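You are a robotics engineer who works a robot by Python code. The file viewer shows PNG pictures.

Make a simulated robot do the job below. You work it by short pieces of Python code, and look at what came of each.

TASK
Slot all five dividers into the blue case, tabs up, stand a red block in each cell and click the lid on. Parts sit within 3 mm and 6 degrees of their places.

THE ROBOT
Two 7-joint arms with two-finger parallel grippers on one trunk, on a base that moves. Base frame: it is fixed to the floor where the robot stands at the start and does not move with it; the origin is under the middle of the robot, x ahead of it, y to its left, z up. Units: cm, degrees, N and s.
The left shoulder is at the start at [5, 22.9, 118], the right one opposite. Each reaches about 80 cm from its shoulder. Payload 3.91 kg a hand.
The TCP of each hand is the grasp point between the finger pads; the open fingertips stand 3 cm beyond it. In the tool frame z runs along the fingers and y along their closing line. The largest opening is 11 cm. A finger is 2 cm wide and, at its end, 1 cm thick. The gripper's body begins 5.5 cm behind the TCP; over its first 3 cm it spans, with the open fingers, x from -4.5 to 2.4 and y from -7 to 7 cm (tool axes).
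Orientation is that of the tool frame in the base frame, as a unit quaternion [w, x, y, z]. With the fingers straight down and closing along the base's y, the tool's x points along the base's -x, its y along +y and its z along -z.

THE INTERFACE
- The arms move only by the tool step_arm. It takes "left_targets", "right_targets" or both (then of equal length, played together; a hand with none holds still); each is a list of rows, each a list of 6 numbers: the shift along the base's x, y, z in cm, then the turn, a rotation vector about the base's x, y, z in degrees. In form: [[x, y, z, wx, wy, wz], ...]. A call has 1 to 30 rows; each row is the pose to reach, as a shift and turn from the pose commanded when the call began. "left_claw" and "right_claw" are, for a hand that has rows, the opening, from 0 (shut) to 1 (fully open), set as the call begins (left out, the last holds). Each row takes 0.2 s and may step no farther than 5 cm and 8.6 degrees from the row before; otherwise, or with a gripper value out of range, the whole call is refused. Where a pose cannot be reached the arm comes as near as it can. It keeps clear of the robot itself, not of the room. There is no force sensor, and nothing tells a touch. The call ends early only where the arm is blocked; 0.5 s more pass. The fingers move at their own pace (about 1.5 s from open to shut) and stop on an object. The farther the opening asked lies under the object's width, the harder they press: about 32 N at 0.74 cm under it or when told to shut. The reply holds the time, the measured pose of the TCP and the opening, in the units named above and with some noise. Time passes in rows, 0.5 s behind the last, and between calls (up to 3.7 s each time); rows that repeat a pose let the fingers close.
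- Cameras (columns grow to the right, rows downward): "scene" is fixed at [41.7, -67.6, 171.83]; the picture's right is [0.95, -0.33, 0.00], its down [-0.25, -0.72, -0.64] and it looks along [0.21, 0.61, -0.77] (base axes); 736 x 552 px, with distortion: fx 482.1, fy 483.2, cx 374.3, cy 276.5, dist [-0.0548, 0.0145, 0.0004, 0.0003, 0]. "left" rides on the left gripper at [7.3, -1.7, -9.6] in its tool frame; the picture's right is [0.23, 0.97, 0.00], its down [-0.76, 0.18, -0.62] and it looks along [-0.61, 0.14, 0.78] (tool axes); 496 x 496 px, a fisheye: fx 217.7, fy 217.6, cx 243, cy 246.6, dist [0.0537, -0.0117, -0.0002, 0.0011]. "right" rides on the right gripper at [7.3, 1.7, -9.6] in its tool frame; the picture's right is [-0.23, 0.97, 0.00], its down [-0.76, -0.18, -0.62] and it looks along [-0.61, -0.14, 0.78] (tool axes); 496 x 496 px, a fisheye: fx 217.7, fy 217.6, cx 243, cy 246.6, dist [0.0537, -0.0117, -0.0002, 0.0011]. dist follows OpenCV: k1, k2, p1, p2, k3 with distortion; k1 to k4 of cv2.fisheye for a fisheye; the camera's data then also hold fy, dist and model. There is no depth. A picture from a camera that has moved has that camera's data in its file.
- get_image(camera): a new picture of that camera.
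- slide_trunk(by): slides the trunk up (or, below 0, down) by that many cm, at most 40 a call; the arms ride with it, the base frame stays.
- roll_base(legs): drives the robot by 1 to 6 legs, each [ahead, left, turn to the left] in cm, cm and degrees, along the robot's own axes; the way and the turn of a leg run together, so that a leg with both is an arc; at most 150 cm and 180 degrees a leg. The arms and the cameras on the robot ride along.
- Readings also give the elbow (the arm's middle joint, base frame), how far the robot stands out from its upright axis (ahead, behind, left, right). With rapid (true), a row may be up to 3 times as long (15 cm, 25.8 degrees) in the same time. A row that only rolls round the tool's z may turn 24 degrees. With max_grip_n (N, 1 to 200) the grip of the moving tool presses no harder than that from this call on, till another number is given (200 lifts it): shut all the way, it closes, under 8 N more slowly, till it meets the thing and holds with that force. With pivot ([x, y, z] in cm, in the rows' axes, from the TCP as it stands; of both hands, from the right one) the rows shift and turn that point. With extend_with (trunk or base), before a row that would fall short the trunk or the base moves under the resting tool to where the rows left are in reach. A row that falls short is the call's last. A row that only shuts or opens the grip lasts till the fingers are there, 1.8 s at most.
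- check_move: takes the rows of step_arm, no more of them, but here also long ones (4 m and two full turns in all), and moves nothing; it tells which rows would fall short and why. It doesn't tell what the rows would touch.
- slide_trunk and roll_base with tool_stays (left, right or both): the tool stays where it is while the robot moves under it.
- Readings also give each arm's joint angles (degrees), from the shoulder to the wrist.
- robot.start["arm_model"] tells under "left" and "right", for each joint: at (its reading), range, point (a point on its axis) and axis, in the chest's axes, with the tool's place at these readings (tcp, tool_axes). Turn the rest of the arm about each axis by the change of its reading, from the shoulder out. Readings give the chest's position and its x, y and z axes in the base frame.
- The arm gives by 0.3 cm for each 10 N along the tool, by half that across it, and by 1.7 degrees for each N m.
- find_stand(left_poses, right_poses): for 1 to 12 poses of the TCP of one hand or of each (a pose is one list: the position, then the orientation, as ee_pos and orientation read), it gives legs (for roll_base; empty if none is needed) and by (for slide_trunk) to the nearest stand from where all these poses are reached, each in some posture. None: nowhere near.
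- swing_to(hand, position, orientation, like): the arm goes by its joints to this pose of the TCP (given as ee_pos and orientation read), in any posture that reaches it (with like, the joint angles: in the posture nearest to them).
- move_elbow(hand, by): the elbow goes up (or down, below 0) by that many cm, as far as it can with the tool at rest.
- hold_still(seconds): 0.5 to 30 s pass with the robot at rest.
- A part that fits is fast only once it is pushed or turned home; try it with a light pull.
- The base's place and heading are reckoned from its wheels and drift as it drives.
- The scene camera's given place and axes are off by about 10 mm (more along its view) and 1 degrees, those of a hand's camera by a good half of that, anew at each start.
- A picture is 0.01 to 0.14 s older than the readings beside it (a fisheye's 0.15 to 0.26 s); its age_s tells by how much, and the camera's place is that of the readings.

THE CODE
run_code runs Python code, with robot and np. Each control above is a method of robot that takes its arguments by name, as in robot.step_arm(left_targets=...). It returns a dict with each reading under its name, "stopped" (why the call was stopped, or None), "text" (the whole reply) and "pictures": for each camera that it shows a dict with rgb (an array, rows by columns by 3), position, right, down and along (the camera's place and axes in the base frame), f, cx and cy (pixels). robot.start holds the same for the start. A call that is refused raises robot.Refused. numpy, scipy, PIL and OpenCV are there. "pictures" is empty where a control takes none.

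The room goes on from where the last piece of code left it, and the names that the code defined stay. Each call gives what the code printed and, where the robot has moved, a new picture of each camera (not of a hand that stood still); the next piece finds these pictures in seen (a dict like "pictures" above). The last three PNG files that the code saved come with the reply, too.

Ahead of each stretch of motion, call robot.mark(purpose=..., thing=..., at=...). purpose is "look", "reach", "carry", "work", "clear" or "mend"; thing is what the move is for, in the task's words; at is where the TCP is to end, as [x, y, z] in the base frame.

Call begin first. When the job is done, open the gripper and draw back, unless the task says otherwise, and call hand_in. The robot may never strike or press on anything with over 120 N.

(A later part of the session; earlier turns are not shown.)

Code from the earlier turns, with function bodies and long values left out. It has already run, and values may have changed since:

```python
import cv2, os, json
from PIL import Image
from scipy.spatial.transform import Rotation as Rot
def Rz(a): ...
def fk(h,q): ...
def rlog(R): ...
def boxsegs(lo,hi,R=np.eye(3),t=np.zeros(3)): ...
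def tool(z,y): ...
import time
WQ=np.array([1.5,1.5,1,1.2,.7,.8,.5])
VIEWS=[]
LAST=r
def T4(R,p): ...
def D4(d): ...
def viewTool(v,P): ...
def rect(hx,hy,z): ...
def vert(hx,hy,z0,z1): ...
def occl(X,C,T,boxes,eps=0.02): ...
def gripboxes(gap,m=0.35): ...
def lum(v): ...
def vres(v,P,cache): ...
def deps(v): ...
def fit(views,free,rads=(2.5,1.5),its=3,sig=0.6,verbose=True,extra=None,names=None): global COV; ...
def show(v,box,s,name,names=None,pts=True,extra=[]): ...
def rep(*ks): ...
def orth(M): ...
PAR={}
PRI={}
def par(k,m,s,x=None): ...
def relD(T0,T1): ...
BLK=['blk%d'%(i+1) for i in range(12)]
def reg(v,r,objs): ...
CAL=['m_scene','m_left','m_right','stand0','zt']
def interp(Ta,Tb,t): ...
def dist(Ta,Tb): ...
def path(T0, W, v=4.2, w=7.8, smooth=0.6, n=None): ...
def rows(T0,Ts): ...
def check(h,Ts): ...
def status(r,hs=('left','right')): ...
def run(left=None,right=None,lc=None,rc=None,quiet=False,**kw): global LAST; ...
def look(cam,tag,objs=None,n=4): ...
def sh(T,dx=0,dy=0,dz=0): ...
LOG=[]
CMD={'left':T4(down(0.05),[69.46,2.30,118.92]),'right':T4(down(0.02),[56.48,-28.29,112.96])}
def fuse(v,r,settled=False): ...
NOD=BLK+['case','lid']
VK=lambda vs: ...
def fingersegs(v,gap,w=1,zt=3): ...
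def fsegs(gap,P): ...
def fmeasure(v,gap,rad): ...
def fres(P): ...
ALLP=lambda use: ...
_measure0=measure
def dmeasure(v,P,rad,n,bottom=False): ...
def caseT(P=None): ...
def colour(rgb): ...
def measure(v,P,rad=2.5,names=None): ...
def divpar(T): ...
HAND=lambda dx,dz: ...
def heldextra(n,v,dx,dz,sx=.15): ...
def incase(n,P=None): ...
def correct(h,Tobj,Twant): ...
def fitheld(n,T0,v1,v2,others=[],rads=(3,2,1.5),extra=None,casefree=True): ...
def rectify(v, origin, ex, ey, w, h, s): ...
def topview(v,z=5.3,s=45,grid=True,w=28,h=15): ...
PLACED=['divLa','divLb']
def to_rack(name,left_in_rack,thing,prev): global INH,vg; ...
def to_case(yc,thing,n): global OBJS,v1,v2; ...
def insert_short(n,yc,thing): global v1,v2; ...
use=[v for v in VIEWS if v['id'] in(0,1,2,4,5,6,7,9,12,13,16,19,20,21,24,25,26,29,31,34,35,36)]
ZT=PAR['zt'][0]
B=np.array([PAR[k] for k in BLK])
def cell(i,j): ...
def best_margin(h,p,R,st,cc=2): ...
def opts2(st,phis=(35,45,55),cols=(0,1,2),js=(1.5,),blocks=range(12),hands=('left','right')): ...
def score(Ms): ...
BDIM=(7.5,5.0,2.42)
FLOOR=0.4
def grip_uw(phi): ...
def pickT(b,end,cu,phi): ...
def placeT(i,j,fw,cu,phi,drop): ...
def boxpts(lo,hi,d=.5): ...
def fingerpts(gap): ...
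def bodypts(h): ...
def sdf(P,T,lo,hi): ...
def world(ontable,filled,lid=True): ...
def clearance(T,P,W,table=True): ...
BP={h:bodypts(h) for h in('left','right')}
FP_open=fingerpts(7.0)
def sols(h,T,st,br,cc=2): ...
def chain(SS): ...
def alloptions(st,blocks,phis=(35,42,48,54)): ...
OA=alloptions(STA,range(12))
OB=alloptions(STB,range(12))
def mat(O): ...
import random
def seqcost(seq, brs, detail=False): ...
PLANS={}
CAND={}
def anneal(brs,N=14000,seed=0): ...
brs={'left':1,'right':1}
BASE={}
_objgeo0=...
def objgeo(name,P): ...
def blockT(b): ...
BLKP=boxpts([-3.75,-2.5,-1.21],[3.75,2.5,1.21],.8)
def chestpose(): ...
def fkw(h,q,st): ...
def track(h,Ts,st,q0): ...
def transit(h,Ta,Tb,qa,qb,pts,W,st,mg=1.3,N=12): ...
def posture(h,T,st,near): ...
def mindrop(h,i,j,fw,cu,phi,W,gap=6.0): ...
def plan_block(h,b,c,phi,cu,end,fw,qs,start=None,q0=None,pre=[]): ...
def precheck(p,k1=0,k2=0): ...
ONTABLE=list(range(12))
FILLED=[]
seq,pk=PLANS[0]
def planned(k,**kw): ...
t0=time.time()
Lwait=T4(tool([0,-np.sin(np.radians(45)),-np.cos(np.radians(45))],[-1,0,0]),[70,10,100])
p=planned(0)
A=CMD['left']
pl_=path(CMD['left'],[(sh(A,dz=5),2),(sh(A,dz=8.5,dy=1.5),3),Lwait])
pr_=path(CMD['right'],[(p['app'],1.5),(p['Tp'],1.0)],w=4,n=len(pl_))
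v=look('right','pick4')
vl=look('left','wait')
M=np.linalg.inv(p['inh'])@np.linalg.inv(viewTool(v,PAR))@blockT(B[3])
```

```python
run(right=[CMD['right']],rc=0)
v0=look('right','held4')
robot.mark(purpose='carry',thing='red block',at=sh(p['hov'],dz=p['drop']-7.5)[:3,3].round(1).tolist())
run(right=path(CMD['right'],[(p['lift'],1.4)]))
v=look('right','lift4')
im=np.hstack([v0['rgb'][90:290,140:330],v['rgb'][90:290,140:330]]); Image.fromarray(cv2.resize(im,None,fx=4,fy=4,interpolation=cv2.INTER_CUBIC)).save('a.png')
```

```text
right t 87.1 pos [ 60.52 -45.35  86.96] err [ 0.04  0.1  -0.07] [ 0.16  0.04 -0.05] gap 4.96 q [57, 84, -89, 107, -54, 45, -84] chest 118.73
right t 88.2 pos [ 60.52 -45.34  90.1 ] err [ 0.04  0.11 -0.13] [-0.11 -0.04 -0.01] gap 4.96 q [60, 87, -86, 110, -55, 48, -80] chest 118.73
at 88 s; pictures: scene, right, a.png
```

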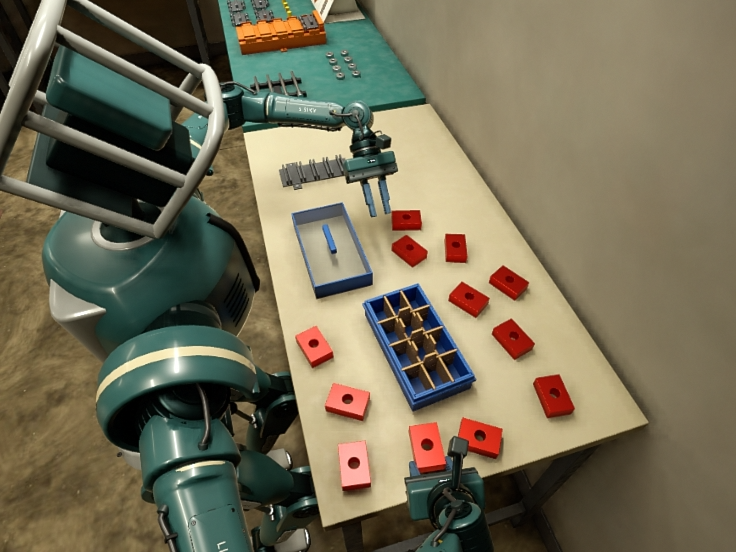

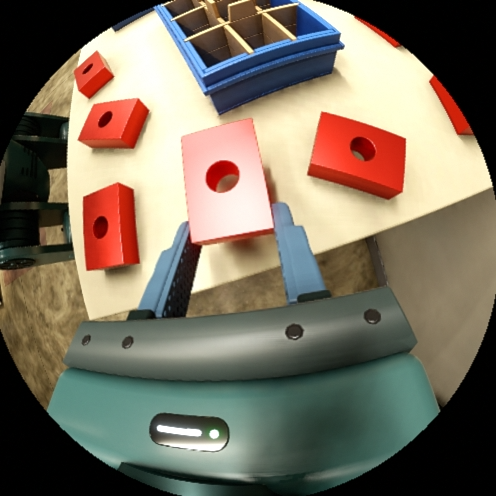

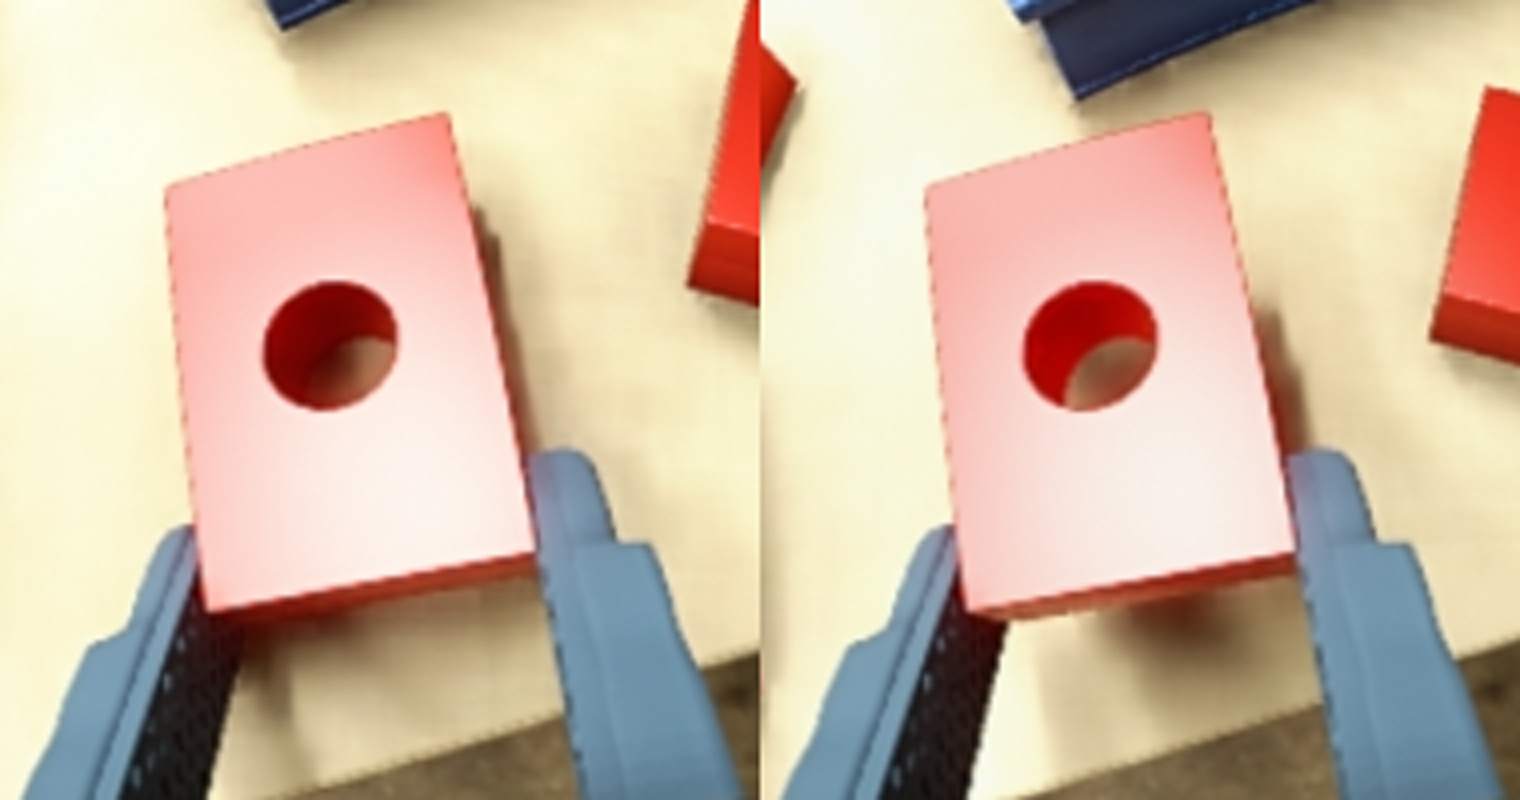

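```python
_colour1=colour; ANYBG=False
def colour(rgb):
    d=_colour1(rgb)
    if ANYBG: d['table']=~d['red']
    return d
def measure(v,P,rad=2.5,names=None):
    global ANYBG
    names=[n for n in v['objs'] if names is None or n in names]
    out=_measure0(v,P,rad,[n for n in names if n not in BASE and n[:3]!='div']); ANYBG=True
    try: out+=_measure0(v,P,rad,[n for n in names if n in BASE])
    finally: ANYBG=False
    return out
def standT(i,j,like=None,drop=0):
    R=caseT()[:3,:3]@np.array([[0,0,1],[0,1,0],[-1,0,0.]])
    if like is not None and like[:3,1]@R[:,1]<0: R=Rz(180)@R
    return T4(R,(caseT()@[(i-1)*3.9,(j-1.5)*5.9,FLOOR+3.75+drop,1])[:3])
def sceneobjs(): return ['blk%d'%(k+1) for k in ONTABLE]+['case','lid']+PLACED+['blkC%d%d'%c for c in FILLED]
def blockerr(T,c):
    M=np.linalg.inv(caseT())@T; e=(M@np.array([[3.75,0,0,1],[-3.75,0,0,1]]).T).T[:,:3]-[(c[0]-1)*3.9,(c[1]-1.5)*5.9,FLOOR]
    y=M[:3,1]*np.sign(M[1,1]); return e[0],e[1],np.degrees(np.arctan2(-y[0],y[1]))
def hoverfit(p,other=True):
    global HV
    h=p['h']; oh='left' if h=='right' else 'right'; n='blkH%d'%(p['b']+1); objs=sceneobjs()+[n]
    v=look(h,'hover'+n,objs); vs=[v]+([look(oh,'hover'+n,objs)] if other else [])
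    BASE[n]=viewTool(v,PAR)@p['inh']; par(n,np.zeros(6),[1,1,1,3,3,3])
    stat=['blk%d'%(k+1) for k in ONTABLE]+['case','lid']
    fit(vs,VK(vs),rads=(3,2),its=2,names=stat,verbose=False)
    BASE[n]=viewTool(v,PAR)@p['inh']
    def ex(P):
        M=np.linalg.inv(viewTool(v,P)@p['inh'])@objgeo(n,P)[0]; return np.r_[M[:3,3]/[.15,.04,.15],np.degrees(rlog(M[:3,:3]))/[.3,.7,.3]]
    pc=PRI['case']; PRI['case']=(PAR['case'].copy(),np.array([.05,.05,.15]))
    fit(vs,VK(vs)+[n,'case'],rads=(3,2,1.5),its=2,names=stat+[n],extra=ex); PRI['case']=pc
    T=objgeo(n,PAR)[0]; p['Tb']=T; M=np.linalg.inv(viewTool(v,PAR)@p['inh'])@T
    print('  in hand',M[:3,3],np.degrees(rlog(M[:3,:3])),'case',PAR['case'],'tool-cmd',viewTool(v,PAR)[:3,3]-CMD[h][:3,3]); print('  bottom,top,yaw',*blockerr(T,p['c']))
    p['inh2']=np.linalg.inv(viewTool(v,PAR))@T; p['tool']=viewTool(v,PAR); HV=vs
ONTABLE.remove(3)
run(right=path(CMD['right'],p['r2'][0][5]+[(p['hov'],1.2)]))
hoverfit(p)
show(HV[0],(100,20,420,330),3,'a.png'); show(HV[1],(190,0,350,170),5,'b.png')
```

```text
right t 92.5 pos [ 70.36 -22.05 100.42] err [ 0.02  0.03 -0.02] [0.26 0.06 0.12] gap 4.96 q [88, 34, -99, 127, -146, 85, -85] chest 118.21
views [(42, 'r', 579, 0.17), (43, 'l', 727, 0.21)]
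  in hand [-0.08  0.02  0.03] [-0.22  0.4  -0.16] case [ 68.19 -19.29   3.48] tool-cmd [-0.2   0.06  0.24]
  bottom,top,yaw [-0.25  0.16  7.82] [-0.28  0.08 15.32] 0.2875964627342257
at 93 s; pictures: scene, right, a.png, b.png
```

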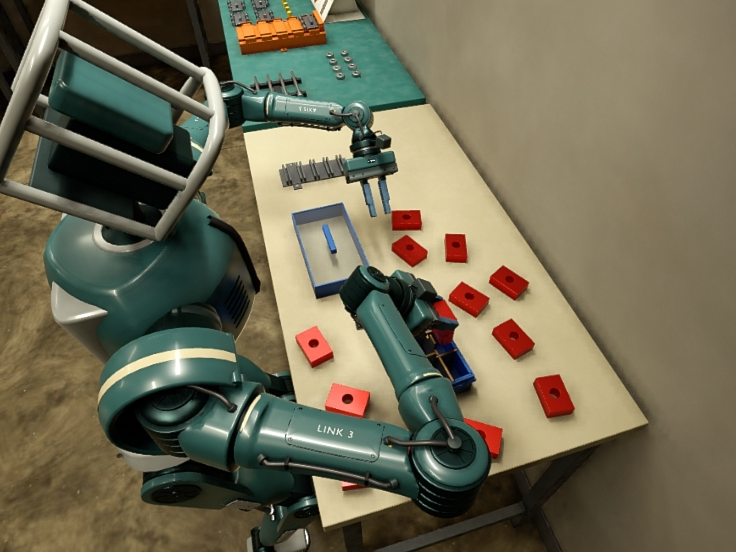

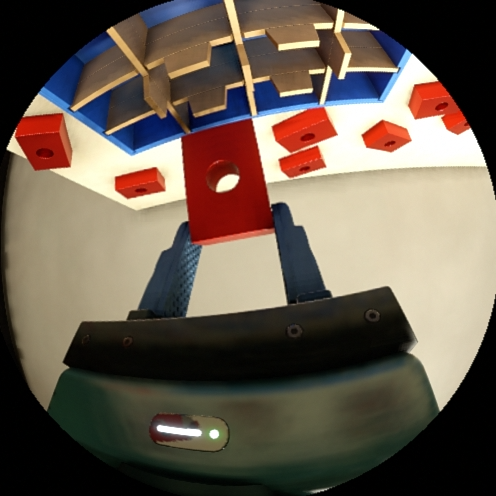

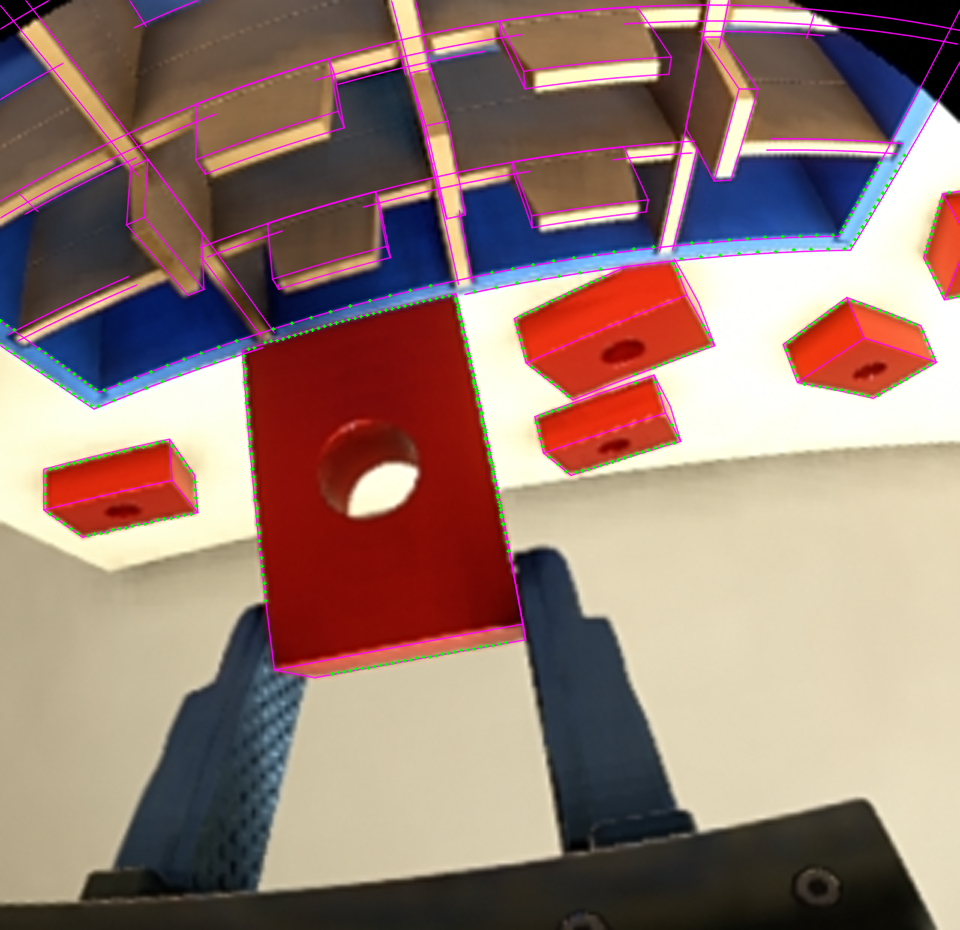

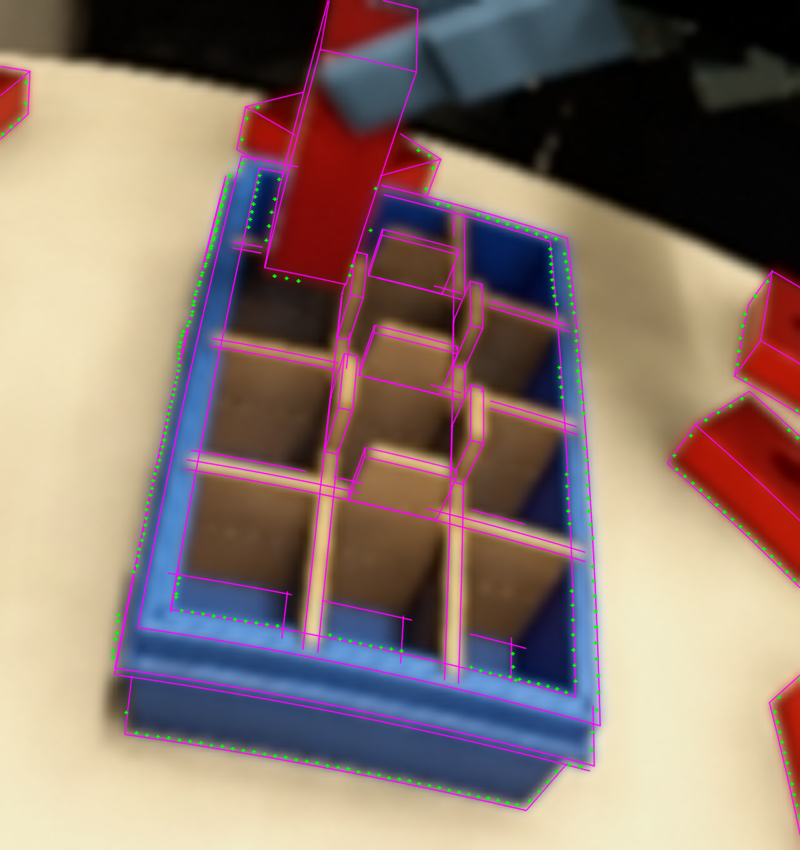

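```python
def lower_release(p,drop=None):
    h=p['h']; Tb=p['Tb']; c=p['c']; h0=blockerr(Tb,c)[0][2]
    if drop is None:
        P=np.vstack([fingerpts(6.0),fingerpts(5.0),BP[h]])
        for drop in np.arange(.15,4,.05):
            if clearance(standT(*c,Tb,drop)@np.linalg.inv(p['inh2']),P,p['Wo'])[0]>=.27: break
    A=correct(h,Tb,standT(*c,Tb,h0)); at=lambda z:sh(A,dz=z-h0); p['rel']=at(drop); print('  drop',round(drop,2))
    zs=[h0-.15,h0-.6]+list(np.linspace(h0-1.5,drop+.8,max(2,int(np.ceil((h0-2.3-drop)/1.1))+1)))+[drop+.25,drop]
    r=run(**{h:[at(z) for z in zs]}); lag=r[h+'_ee_pos'][2]-CMD[h][2,3]
    assert lag<.5,lag
    robot.mark(purpose='clear',thing='red block',at=sh(p['rel'],dz=3)[:3,3].round(1).tolist())
    run(**{h:[CMD[h]],('lc' if h=='left' else 'rc'):6.0/11})
    n='blkC%d%d'%c; BASE[n]=standT(*c); par(n,np.zeros(6),[.05,.4,.4,3,.3,.3]); FILLED.append(c)
def checkcell(c,cams,save=True):
    n='blkC%d%d'%c; vs=[look(h,'check'+n,sceneobjs()) for h in cams]; stat=['blk%d'%(k+1) for k in ONTABLE]+['case','lid']
    if VK(vs): fit(vs,VK(vs),rads=(3,2),its=2,names=stat,verbose=False)
    fit(vs,[n],rads=(3,2,1.5),its=2,names=[n]); print('  stands',c,*blockerr(objgeo(n,PAR)[0],c),COV[n]); return vs
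lower_release(p)
vs=checkcell(p['c'],['right','left'])
show(vs[0],(100,20,420,330),3,'a.png'); show(vs[1],(190,0,350,170),5,'b.png')
```

```text
drop 0.15
right t 94.7 pos [ 70.43 -22.07  92.92] err [-0.19  0.06  0.15] [ 0.2  -0.14 -0.13] gap 4.96 q [80, 32, -106, 122, -157, 81, -81] chest 118.22
right t 95.3 pos [ 70.56 -22.06  92.73] err [-0.06  0.07 -0.04] [-0.16  0.1  -0.17] gap 5.95 q [80, 32, -106, 122, -157, 82, -81] chest 118.2
views [(44, 'r', 70, 0.17), (45, 'l', 11, 1.41)]
  stands (2, 1) [ 0.35 -0.03 -0.05] [ 0.35 -0.03  7.45] 0.015230877968033438 [0.01 0.01 0.04 0.38 0.29 0.2 ]
at 95 s; pictures: scene, right, a.png, b.png
```

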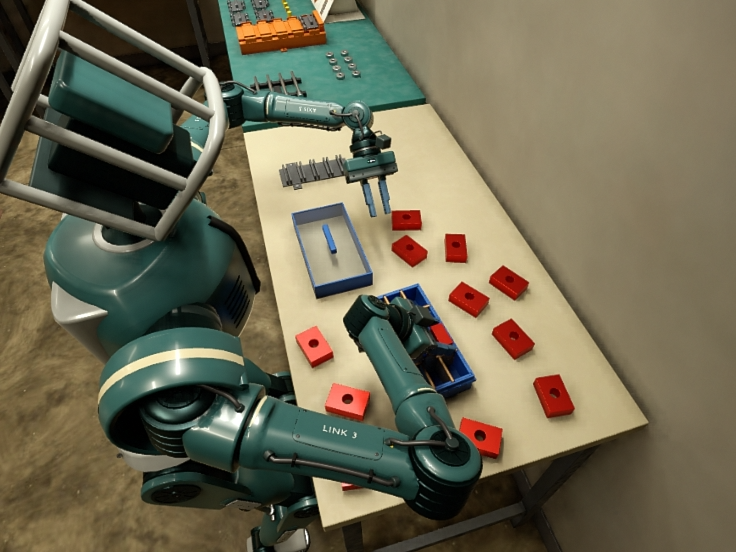

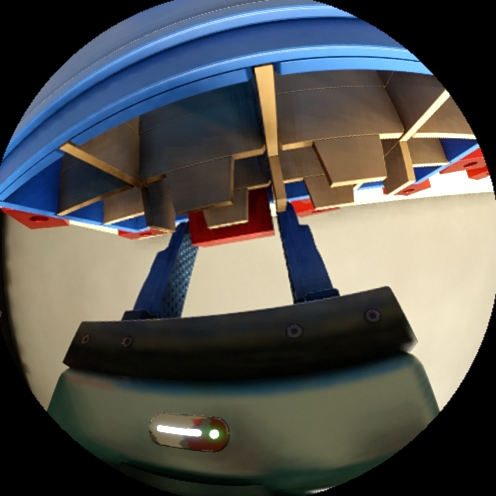

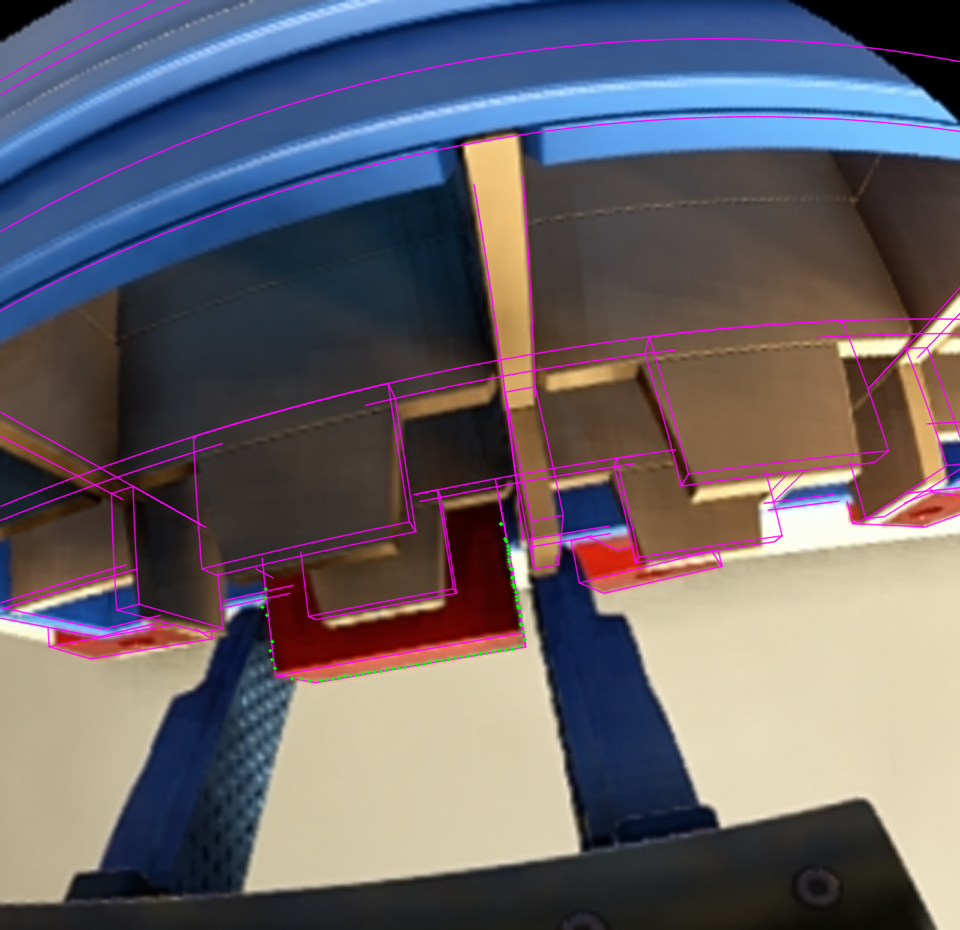

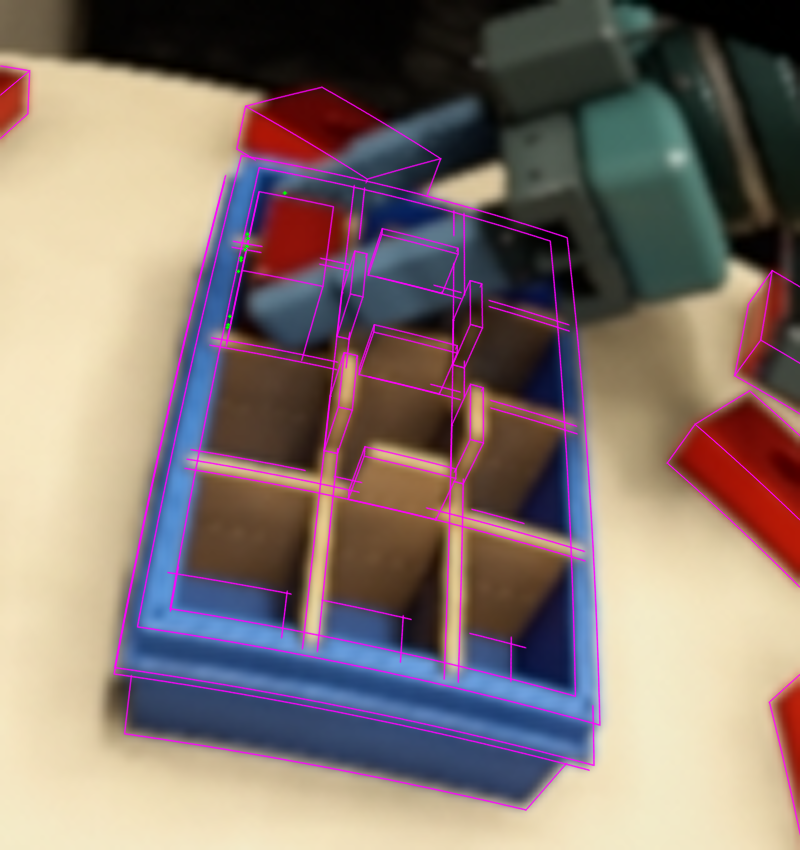

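```python
PAR['blkC21'][:]=0
use=[v for v in VIEWS if v['id'] in(0,1,2,4,5,6,7,9,12,13,19,24,25,29,34,35,38,39,41,42,43)]
VIEWS[41]['objs']=[o for o in VIEWS[41]['objs'] if o!='blk4']
for v in use:
    if v['id']>5 and v['cam']!='scene': PRI['v%d'%v['id']]=(np.zeros(6),np.array([.08,.08,.08,.06,.06,.06]))
fit(use,ALLP(use),rads=(1.5,),its=3,extra=fres,names=NOD)
rep(*CAL,'case','fdim'); print(VK(use)); print(np.array([PAR[k] for k in VK(use)]).T)
ZT=PAR['zt'][0]; B=np.array([PAR[k] for k in BLK]); CASE=PAR['case'].copy()
def relink():
    for n,(x,y,a) in dict(divLa=(1.95,0,0),divLb=(-1.95,0,0),divS3p=(0,5.9,-90),divS2p=(0,0,-90),divS1p=(0,-5.9,-90)).items(): PAR[n][:]=divpar(caseT()@T4(Rz(a),[x,y,.55]))
    for c in FILLED: BASE['blkC%d%d'%c]=standT(*c)
relink()
def nextplan(k,**kw):
    h=seq[k][1]; up=sh(CMD[h],dz=0); up[2,3]=max(CMD[h][2,3]+2.2,ZT+12.3)
    return planned(k,start=up,pre=[(up,1.6)],**kw)
p=nextplan(1); precheck(p)
```

```text
views [(0, 's', 965, 0.13), (1, 'l', 356, 0.12), (2, 'r', 257, 0.18), (4, 'l', 719, 0.16), (5, 'r', 709, 0.19), (6, 'l', 181, 0.1), (7, 'r', 839, 0.19), (9, 'r', 820, 0.15), (12, 'l', 748, 0.14), (13, 'r', 733, 0.15), (19, 'l', 681, 0.13), (24, 'l', 600, 0.14), (25, 'r', 678, 0.13), (29, 'l', 640, 0.14), (34, 'l', 642, 0.16), (35, 'r', 617, 0.14), (38, 'r', 575, 0.18), (39, 'l', 710, 0.14), (41, 'r', 308, 0.37), (42, 'r', 419, 0.11), (43, 'l', 716, 0.16)]
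m_scene [0.83, 0.22, 0.87, 0.36, 0.04, -0.05] +- [0.1, 0.11, 0.11, 0.05, 0.06, 0.04]
m_left [0.02, -0.23, -1.08, 0.37, 1.03, 0.24] +- [0.01, 0.03, 0.04, 0.03, 0.03, 0.03]
m_right [0.68, -0.35, 0.34, 0.34, -0.41, -0.38] +- [0.01, 0.03, 0.04, 0.03, 0.02, 0.03]
stand0 [0.26, 0.04, -0.04] +- [0.06, 0.07, 0.05]
zt [83.88] +- [0.04]
case [68.17, -19.26, 3.51] +- [0.02, 0.02, 0.03]
fdim [0.94, 2.82, -0.0] +- [0.01, 0.04, 0.01]
['v1', 'v2', 'v4', 'v5', 'v6', 'v7', 'v9', 'v12', 'v13', 'v19', 'v24', 'v25', 'v29', 'v34', 'v35', 'v38', 'v39', 'v41', 'v42', 'v43']
[[-0.04  0.03 -0.09 -0.2   0.11  0.06 -0.11  0.13 -0.03  0.08  0.09  0.04  0.08  0.13 -0.02  0.1  -0.03 -0.16 -0.01 -0.03]
 [ 0.02 -0.02  0.04  0.    0.01  0.1   0.05 -0.    0.02  0.02  0.05 -0.03  0.01  0.01  0.02 -0.04  0.09 -0.02  0.04  0.1 ]
 [-0.06  0.03 -0.11  0.05  0.02 -0.02  0.03  0.09  0.04  0.1  -0.08 -0.03  0.    0.04  0.01 -0.05  0.01  0.16 -0.32  0.05]
 [ 0.03  0.   -0.04  0.01 -0.01 -0.07  0.02  0.03  0.01 -0.06  0.04 -0.01  0.   -0.    0.03  0.06  0.   -0.07 -0.01 -0.01]
 [-0.03  0.03 -0.02 -0.01  0.03 -0.03 -0.06  0.   -0.08 -0.02 -0.03 -0.02  0.03  0.05 -0.04  0.08  0.04  0.    0.1   0.02]
 [-0.03  0.03 -0.01  0.04  0.01 -0.31  0.08 -0.05  0.04  0.3  -0.03  0.03 -0.04  0.01 -0.06  0.03 -0.03 -0.13  0.17 -0.01]]
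block 1 (2, 0) pick clear (np.float64(0.8446972252331921), 'blk2') (np.float64(3.0028224282509366), 'blk2') drop 1.9
  reach [(190, 'slerp', 14, 123, np.float64(1.4)), (192, 'jrot', 14, 125, np.float64(1.4)), (194, 'half', 14, 125, np.float64(1.4)), (202, 'joint', 11, 125, np.float64(1.4))]
  carry [(171, 'slerp', 14, 115, np.float64(2.8)), (176, 'jrot', 14, 117, np.float64(2.8)), (176, 'half', 13, 117, np.float64(2.8)), (178, 'joint', 12, 117, np.float64(2.8))]
  check 23 every row is in reach
at 95 s; pictures: scene
```

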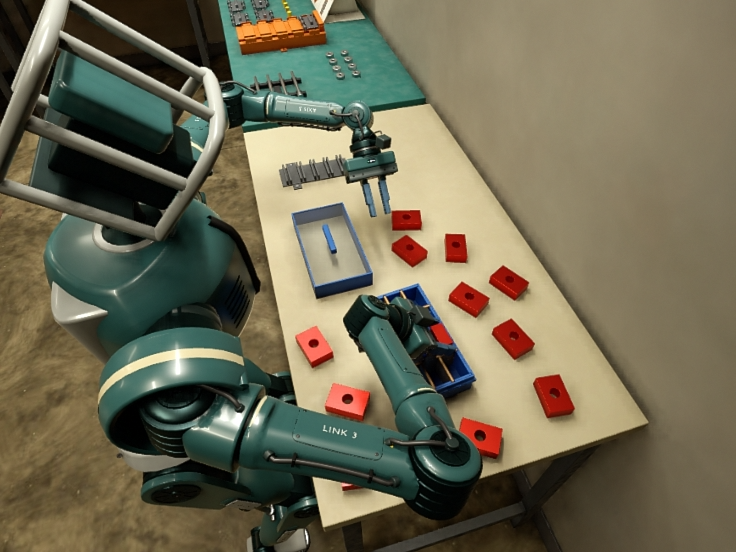

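```python
def go_pick(p,k1=0,other=None):
    h=p['h']; robot.mark(purpose='reach',thing='red block',at=p['Tp'][:3,3].round(1).tolist())
    W=p['pre']+p['r1'][k1][5]+[(p['Tp'],1.1)]; pp=path(CMD[h],W); kw={h:pp,('lc' if h=='left' else 'rc'):7/11}
    if other is not None: oh='left' if h=='right' else 'right'; kw[oh]=other
    run(**kw); return pickfit(p)
def pickfit(p):
    h=p['h']; v=look(h,'pick%d'%(p['b']+1),sceneobjs()); PRI['v%d'%v['id']]=(np.zeros(6),np.array([.2,.2,.2,.08,.08,.08]))
    fit([v],VK([v]),rads=(5,3,2,1.5),its=2,names=['blk%d'%(k+1) for k in ONTABLE]+['case','lid'])
    T=viewTool(v,PAR); M=np.linalg.inv(p['inh'])@np.linalg.inv(T)@blockT(B[p['b']]); p['pickerr']=M[:3,3]; p['vp']=v; p['Tact']=T
    print('  block vs planned grip',M[:3,3],np.degrees(rlog(M[:3,:3])),'tool-cmd',T[:3,3]-CMD[h][:3,3]); show(v,(100,20,420,330),2,'a.png',[n for n in v['objs'] if n[:3]!='div']); return v
def go_hover(p,k2=0,other=True):
    h=p['h']; ck='lc' if h=='left' else 'rc'; e=p['Tp'][:3,3]-p['Tact'][:3,3]
    assert np.abs(e).max()<.7,e
    if np.abs(e).max()>.22: r=run(**{h:[sh(CMD[h],*e),sh(CMD[h],*e)],ck:0})
    else: r=run(**{h:[CMD[h]],ck:0})
    if r[h+'_finger_gap']>5.2: r=run(**{h:[CMD[h]]})
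    assert 4.6<r[h+'_finger_gap']<5.2
    robot.mark(purpose='carry',thing='red block',at=sh(p['hov'],dz=p['drop']-7.5)[:3,3].round(1).tolist()); ONTABLE.remove(p['b'])
    run(**{h:path(CMD[h],[(p['lift'],1.6)]+p['r2'][k2][5]+[(p['hov'],1.2)])})
    hoverfit(p,other); show(HV[0],(100,20,420,330),3,'b.png')
go_pick(p)
vs=checkcell((2,1),['left','scene']); show(vs[0],(190,0,350,170),5,'b.png'); show(vs[1],(345,270,495,420),6,'c.png')
```

```text
right t 100.3 pos [ 49.39 -17.4   86.63] err [-0.03 -0.03 -0.04] [-0.11  0.07  0.24] gap 6.93 q [40, 52, -80, 126, -94, 40, -50] chest 118.39
views [(46, 'r', 274, 0.28)]
  block vs planned grip [-0.15  0.02 -0.11] [ 0.04 -0.01 -0.04] tool-cmd [-0.01  0.15  0.11]
views [(47, 'l', 9, 1.11), (48, 's', 16, 1.12)]
  stands (2, 1) [-0.02 -0.06  0.03] [-0.02 -0.06  7.53] 0.4529892200601791 [0.04 0.07 0.05 1.38 0.3  0.3 ]
at 100 s; pictures: scene, right, a.png, b.png, c.png
```

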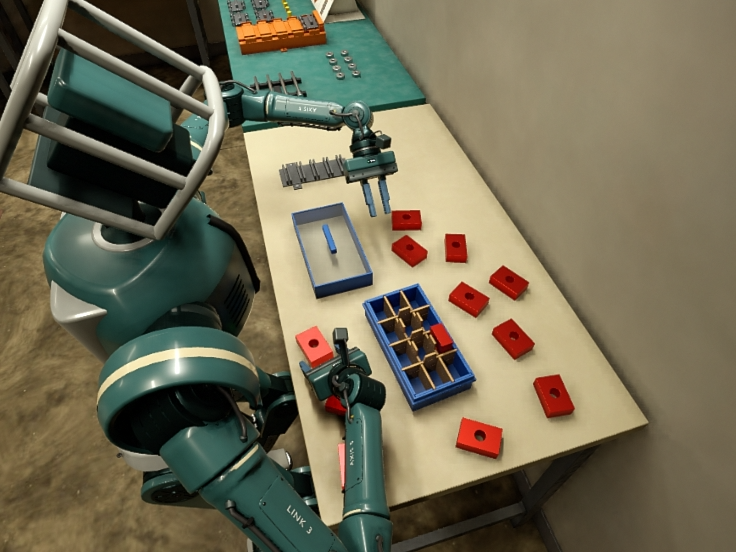

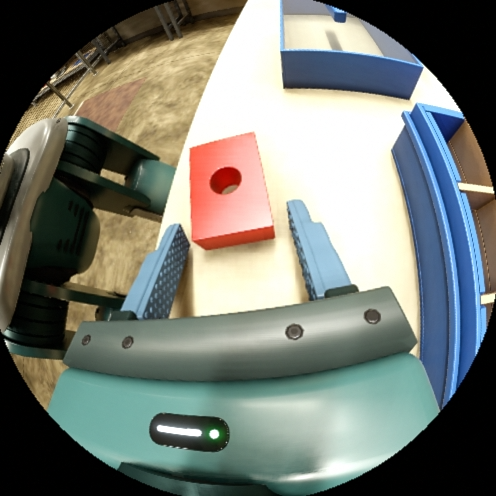

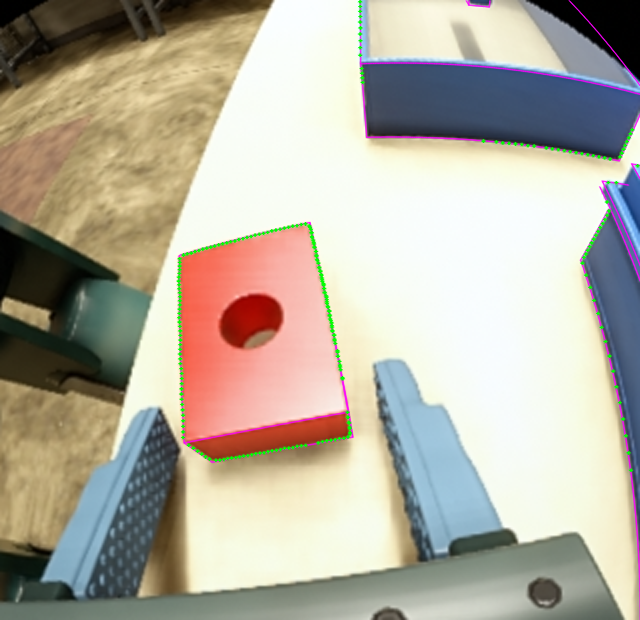

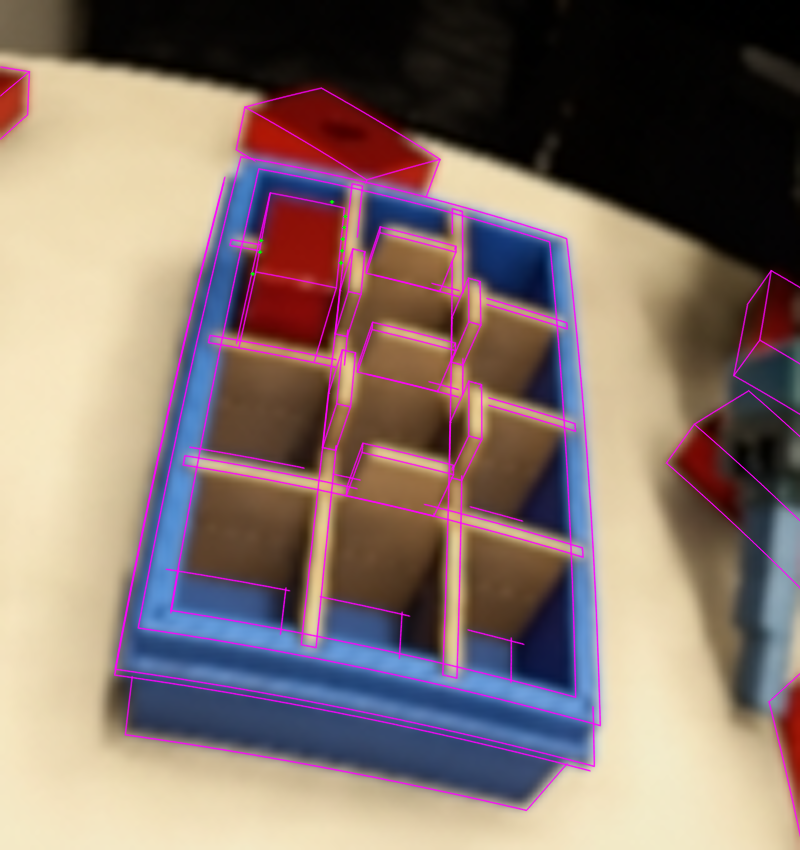

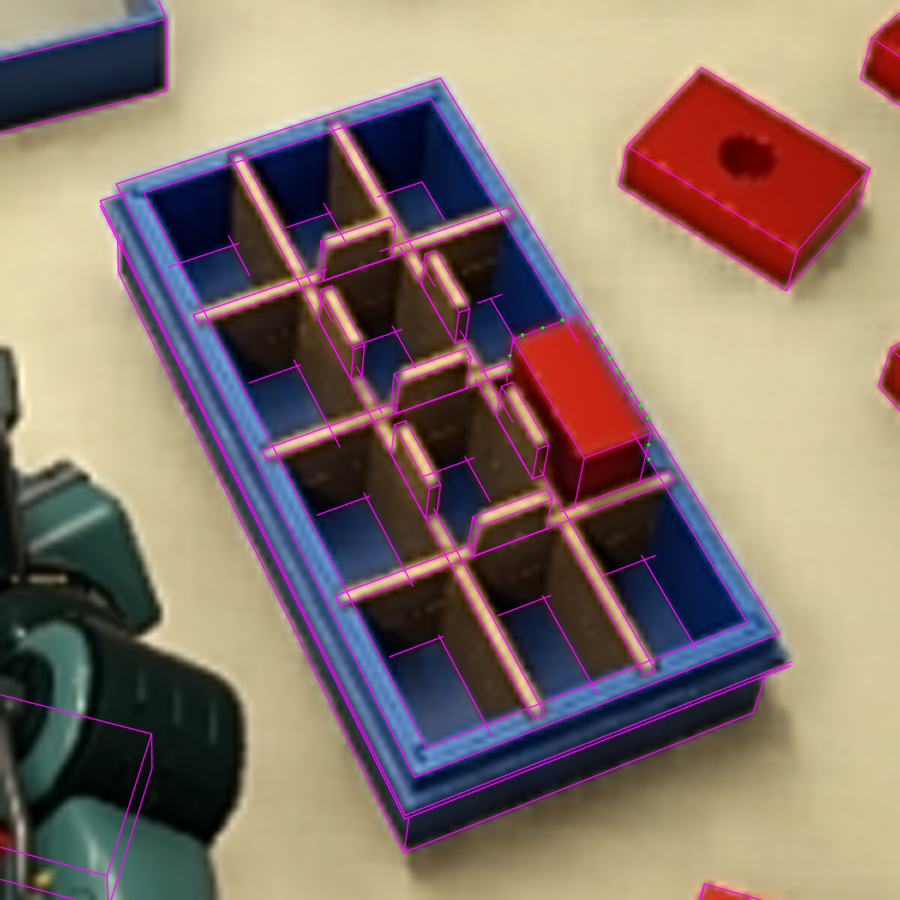

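```python
go_hover(p); show(HV[1],(190,0,350,170),5,'c.png')
```

```text
right t 101.5 pos [ 49.42 -17.43  86.62] err [-0.   -0.06 -0.05] [-0.29  0.02 -0.05] gap 4.97 q [40, 52, -80, 126, -94, 40, -50] chest 118.39
right t 106.1 pos [ 71.   -27.91 100.56] err [-0.02  0.04 -0.1 ] [-0.05  0.11 -0.4 ] gap 4.97 q [83, 46, -88, 125, -130, 82, -102] chest 118.5
views [(49, 'r', 576, 0.17), (50, 'l', 656, 0.14)]
  in hand [-0.07  0.02  0.06] [-0.17 -0.39 -0.05] case [ 68.2  -19.28   3.48] tool-cmd [-0.18  0.03 -0.15]
  bottom,top,yaw [-0.31  0.06  7.42] [-0.24  0.04 14.92] -0.14702607188321157
at 106 s; pictures: scene, right, b.png, c.png
```

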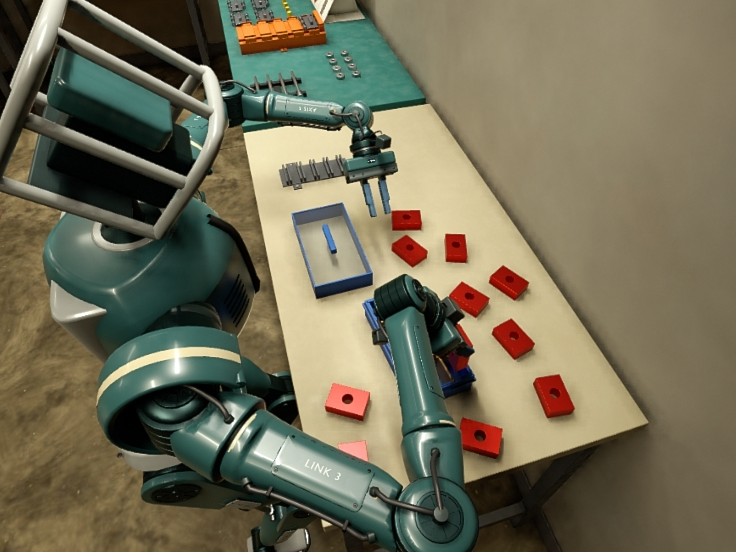

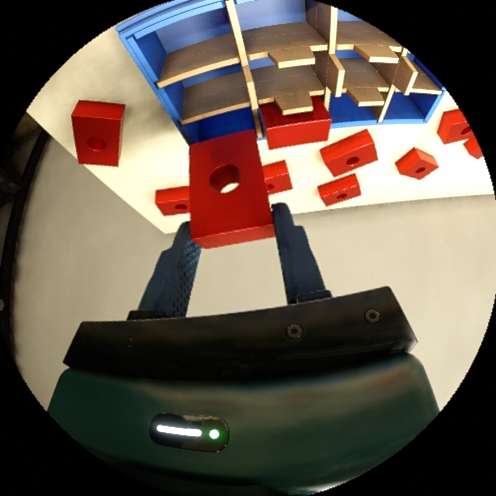

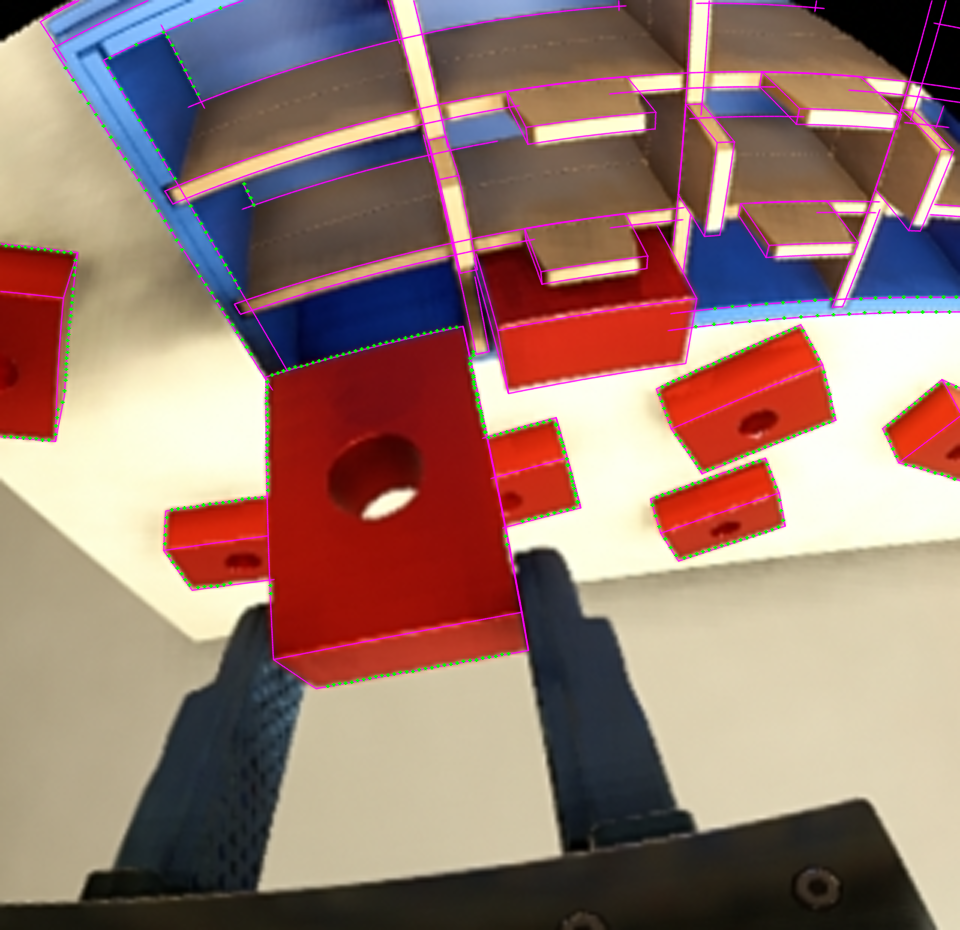

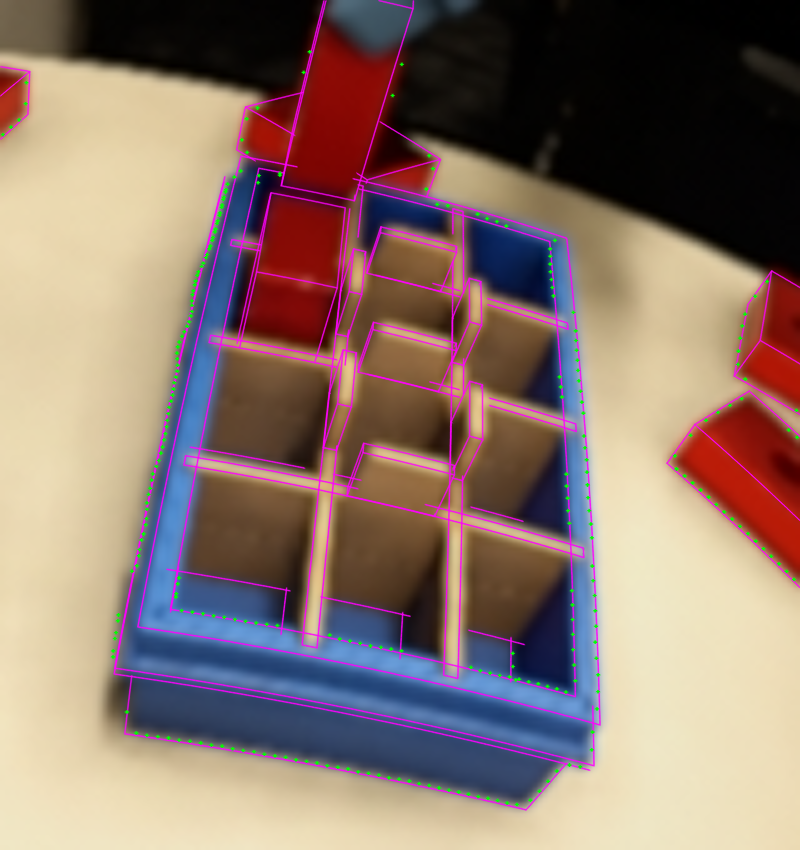

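```python
lower_release(p)
vl=look('left','after',sceneobjs()); fit([vl],VK([vl]),rads=(3,2),its=2,names=['case','lid']+['blk%d'%(k+1) for k in ONTABLE],verbose=False); show(vl,(190,0,350,170),5,'b.png',pts=False)
p=nextplan(2); precheck(p)
```

```text
drop 1.95
right t 108.2 pos [ 71.31 -27.85  95.08] err [ 0.06  0.12 -0.09] [-0.06  0.08 -0.11] gap 4.97 q [77, 45, -92, 123, -140, 78, -100] chest 118.5
right t 108.9 pos [ 71.18 -27.91  95.17] err [-0.07  0.06 -0.  ] [-0.06  0.08 -0.11] gap 5.97 q [77, 45, -92, 123, -140, 78, -100] chest 118.5
block 2 (1, 3) pick clear (np.float64(0.8964082570120855), 'rim') (np.float64(1.2440971752560357), 'rim') drop 1.25
  reach [(115, 'slerp', 20, 80, np.float64(0.7)), (118, 'joint', 20, 81, np.float64(0.0)), (121, 'half', 21, 81, np.float64(0.7)), (122, 'jrot', 21, 81, np.float64(0.7))]
  carry [(183, 'slerp', 18, 96, np.float64(2.1)), (189, 'joint', 14, 103, np.float64(2.8)), (191, 'half', 14, 103, np.float64(2.1)), (195, 'jrot', 16, 103, np.float64(2.1))]
  check 23 every row is in reach
at 109 s; pictures: scene, right, b.png
```

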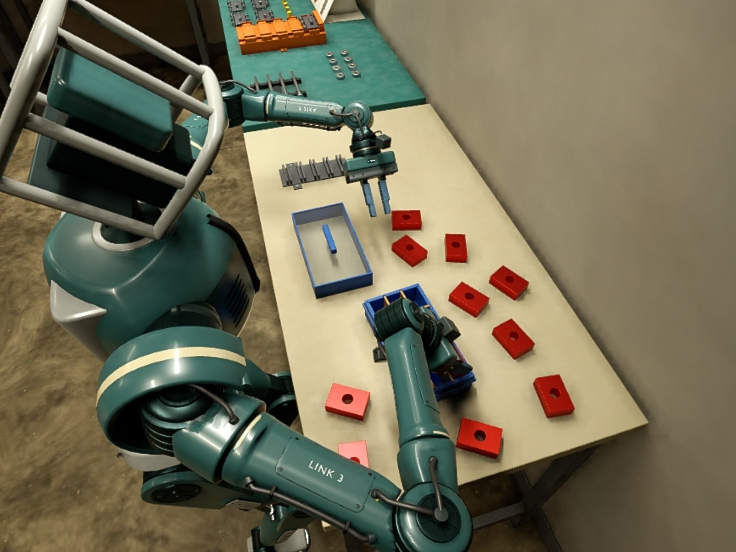

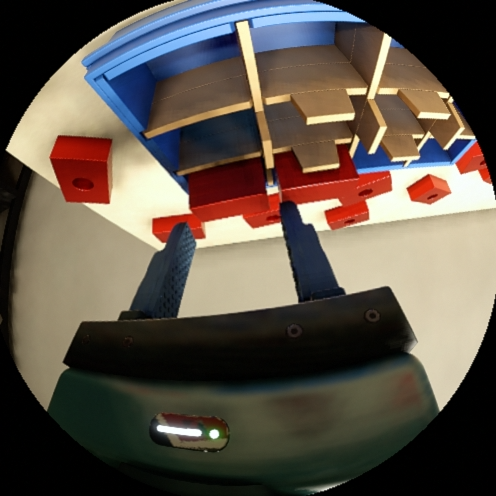

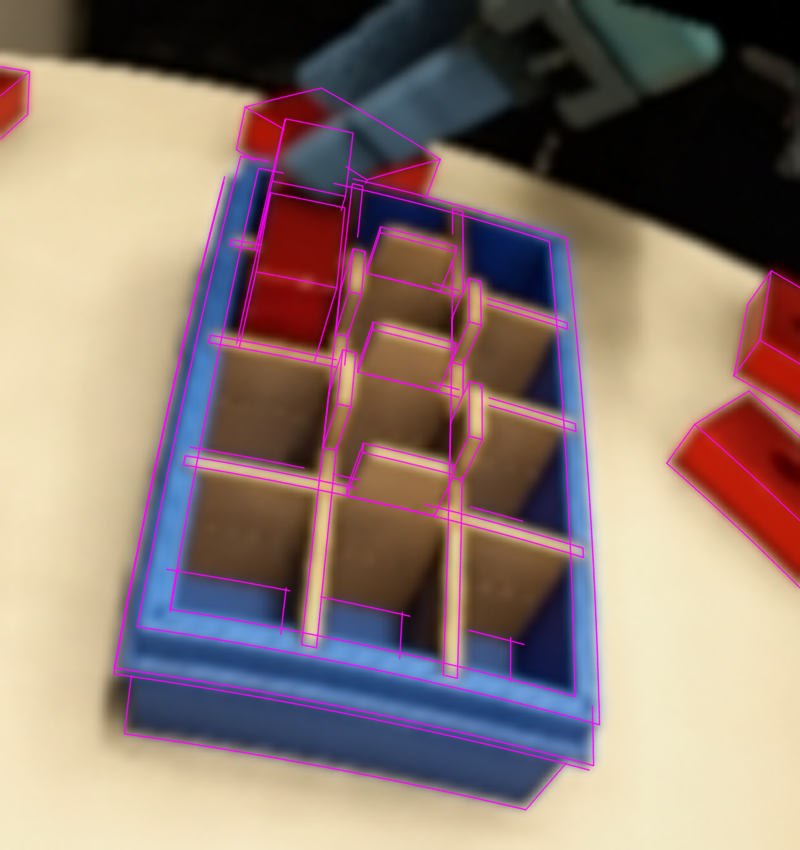

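```python
go_pick(p)
vs=checkcell((2,0),['left','scene']); show(vs[0],(190,0,350,170),5,'b.png'); show(vs[1],(345,270,495,420),6,'c.png')
```

```text
right t 112.5 pos [ 55.06 -29.15  87.12] err [-0.09  0.02 -0.  ] [ 0.   -0.03  0.23] gap 6.93 q [61, 51, -84, 110, -78, 79, -92] chest 118.63
views [(52, 'r', 235, 0.21)]
  block vs planned grip [-0.23  0.04 -0.26] [ 0.05 -0.06 -0.09] tool-cmd [-0.17  0.16  0.26]
views [(53, 'l', 6, 2.5), (54, 's', 4, 0.23)]
  stands (2, 0) [ 0.18  0.02 -0.  ] [0.17 0.02 7.5 ] 0.7056502805023509 [0.05 0.18 0.12 2.84 0.3  0.3 ]
at 113 s; pictures: scene, right, a.png, b.png, c.png
```

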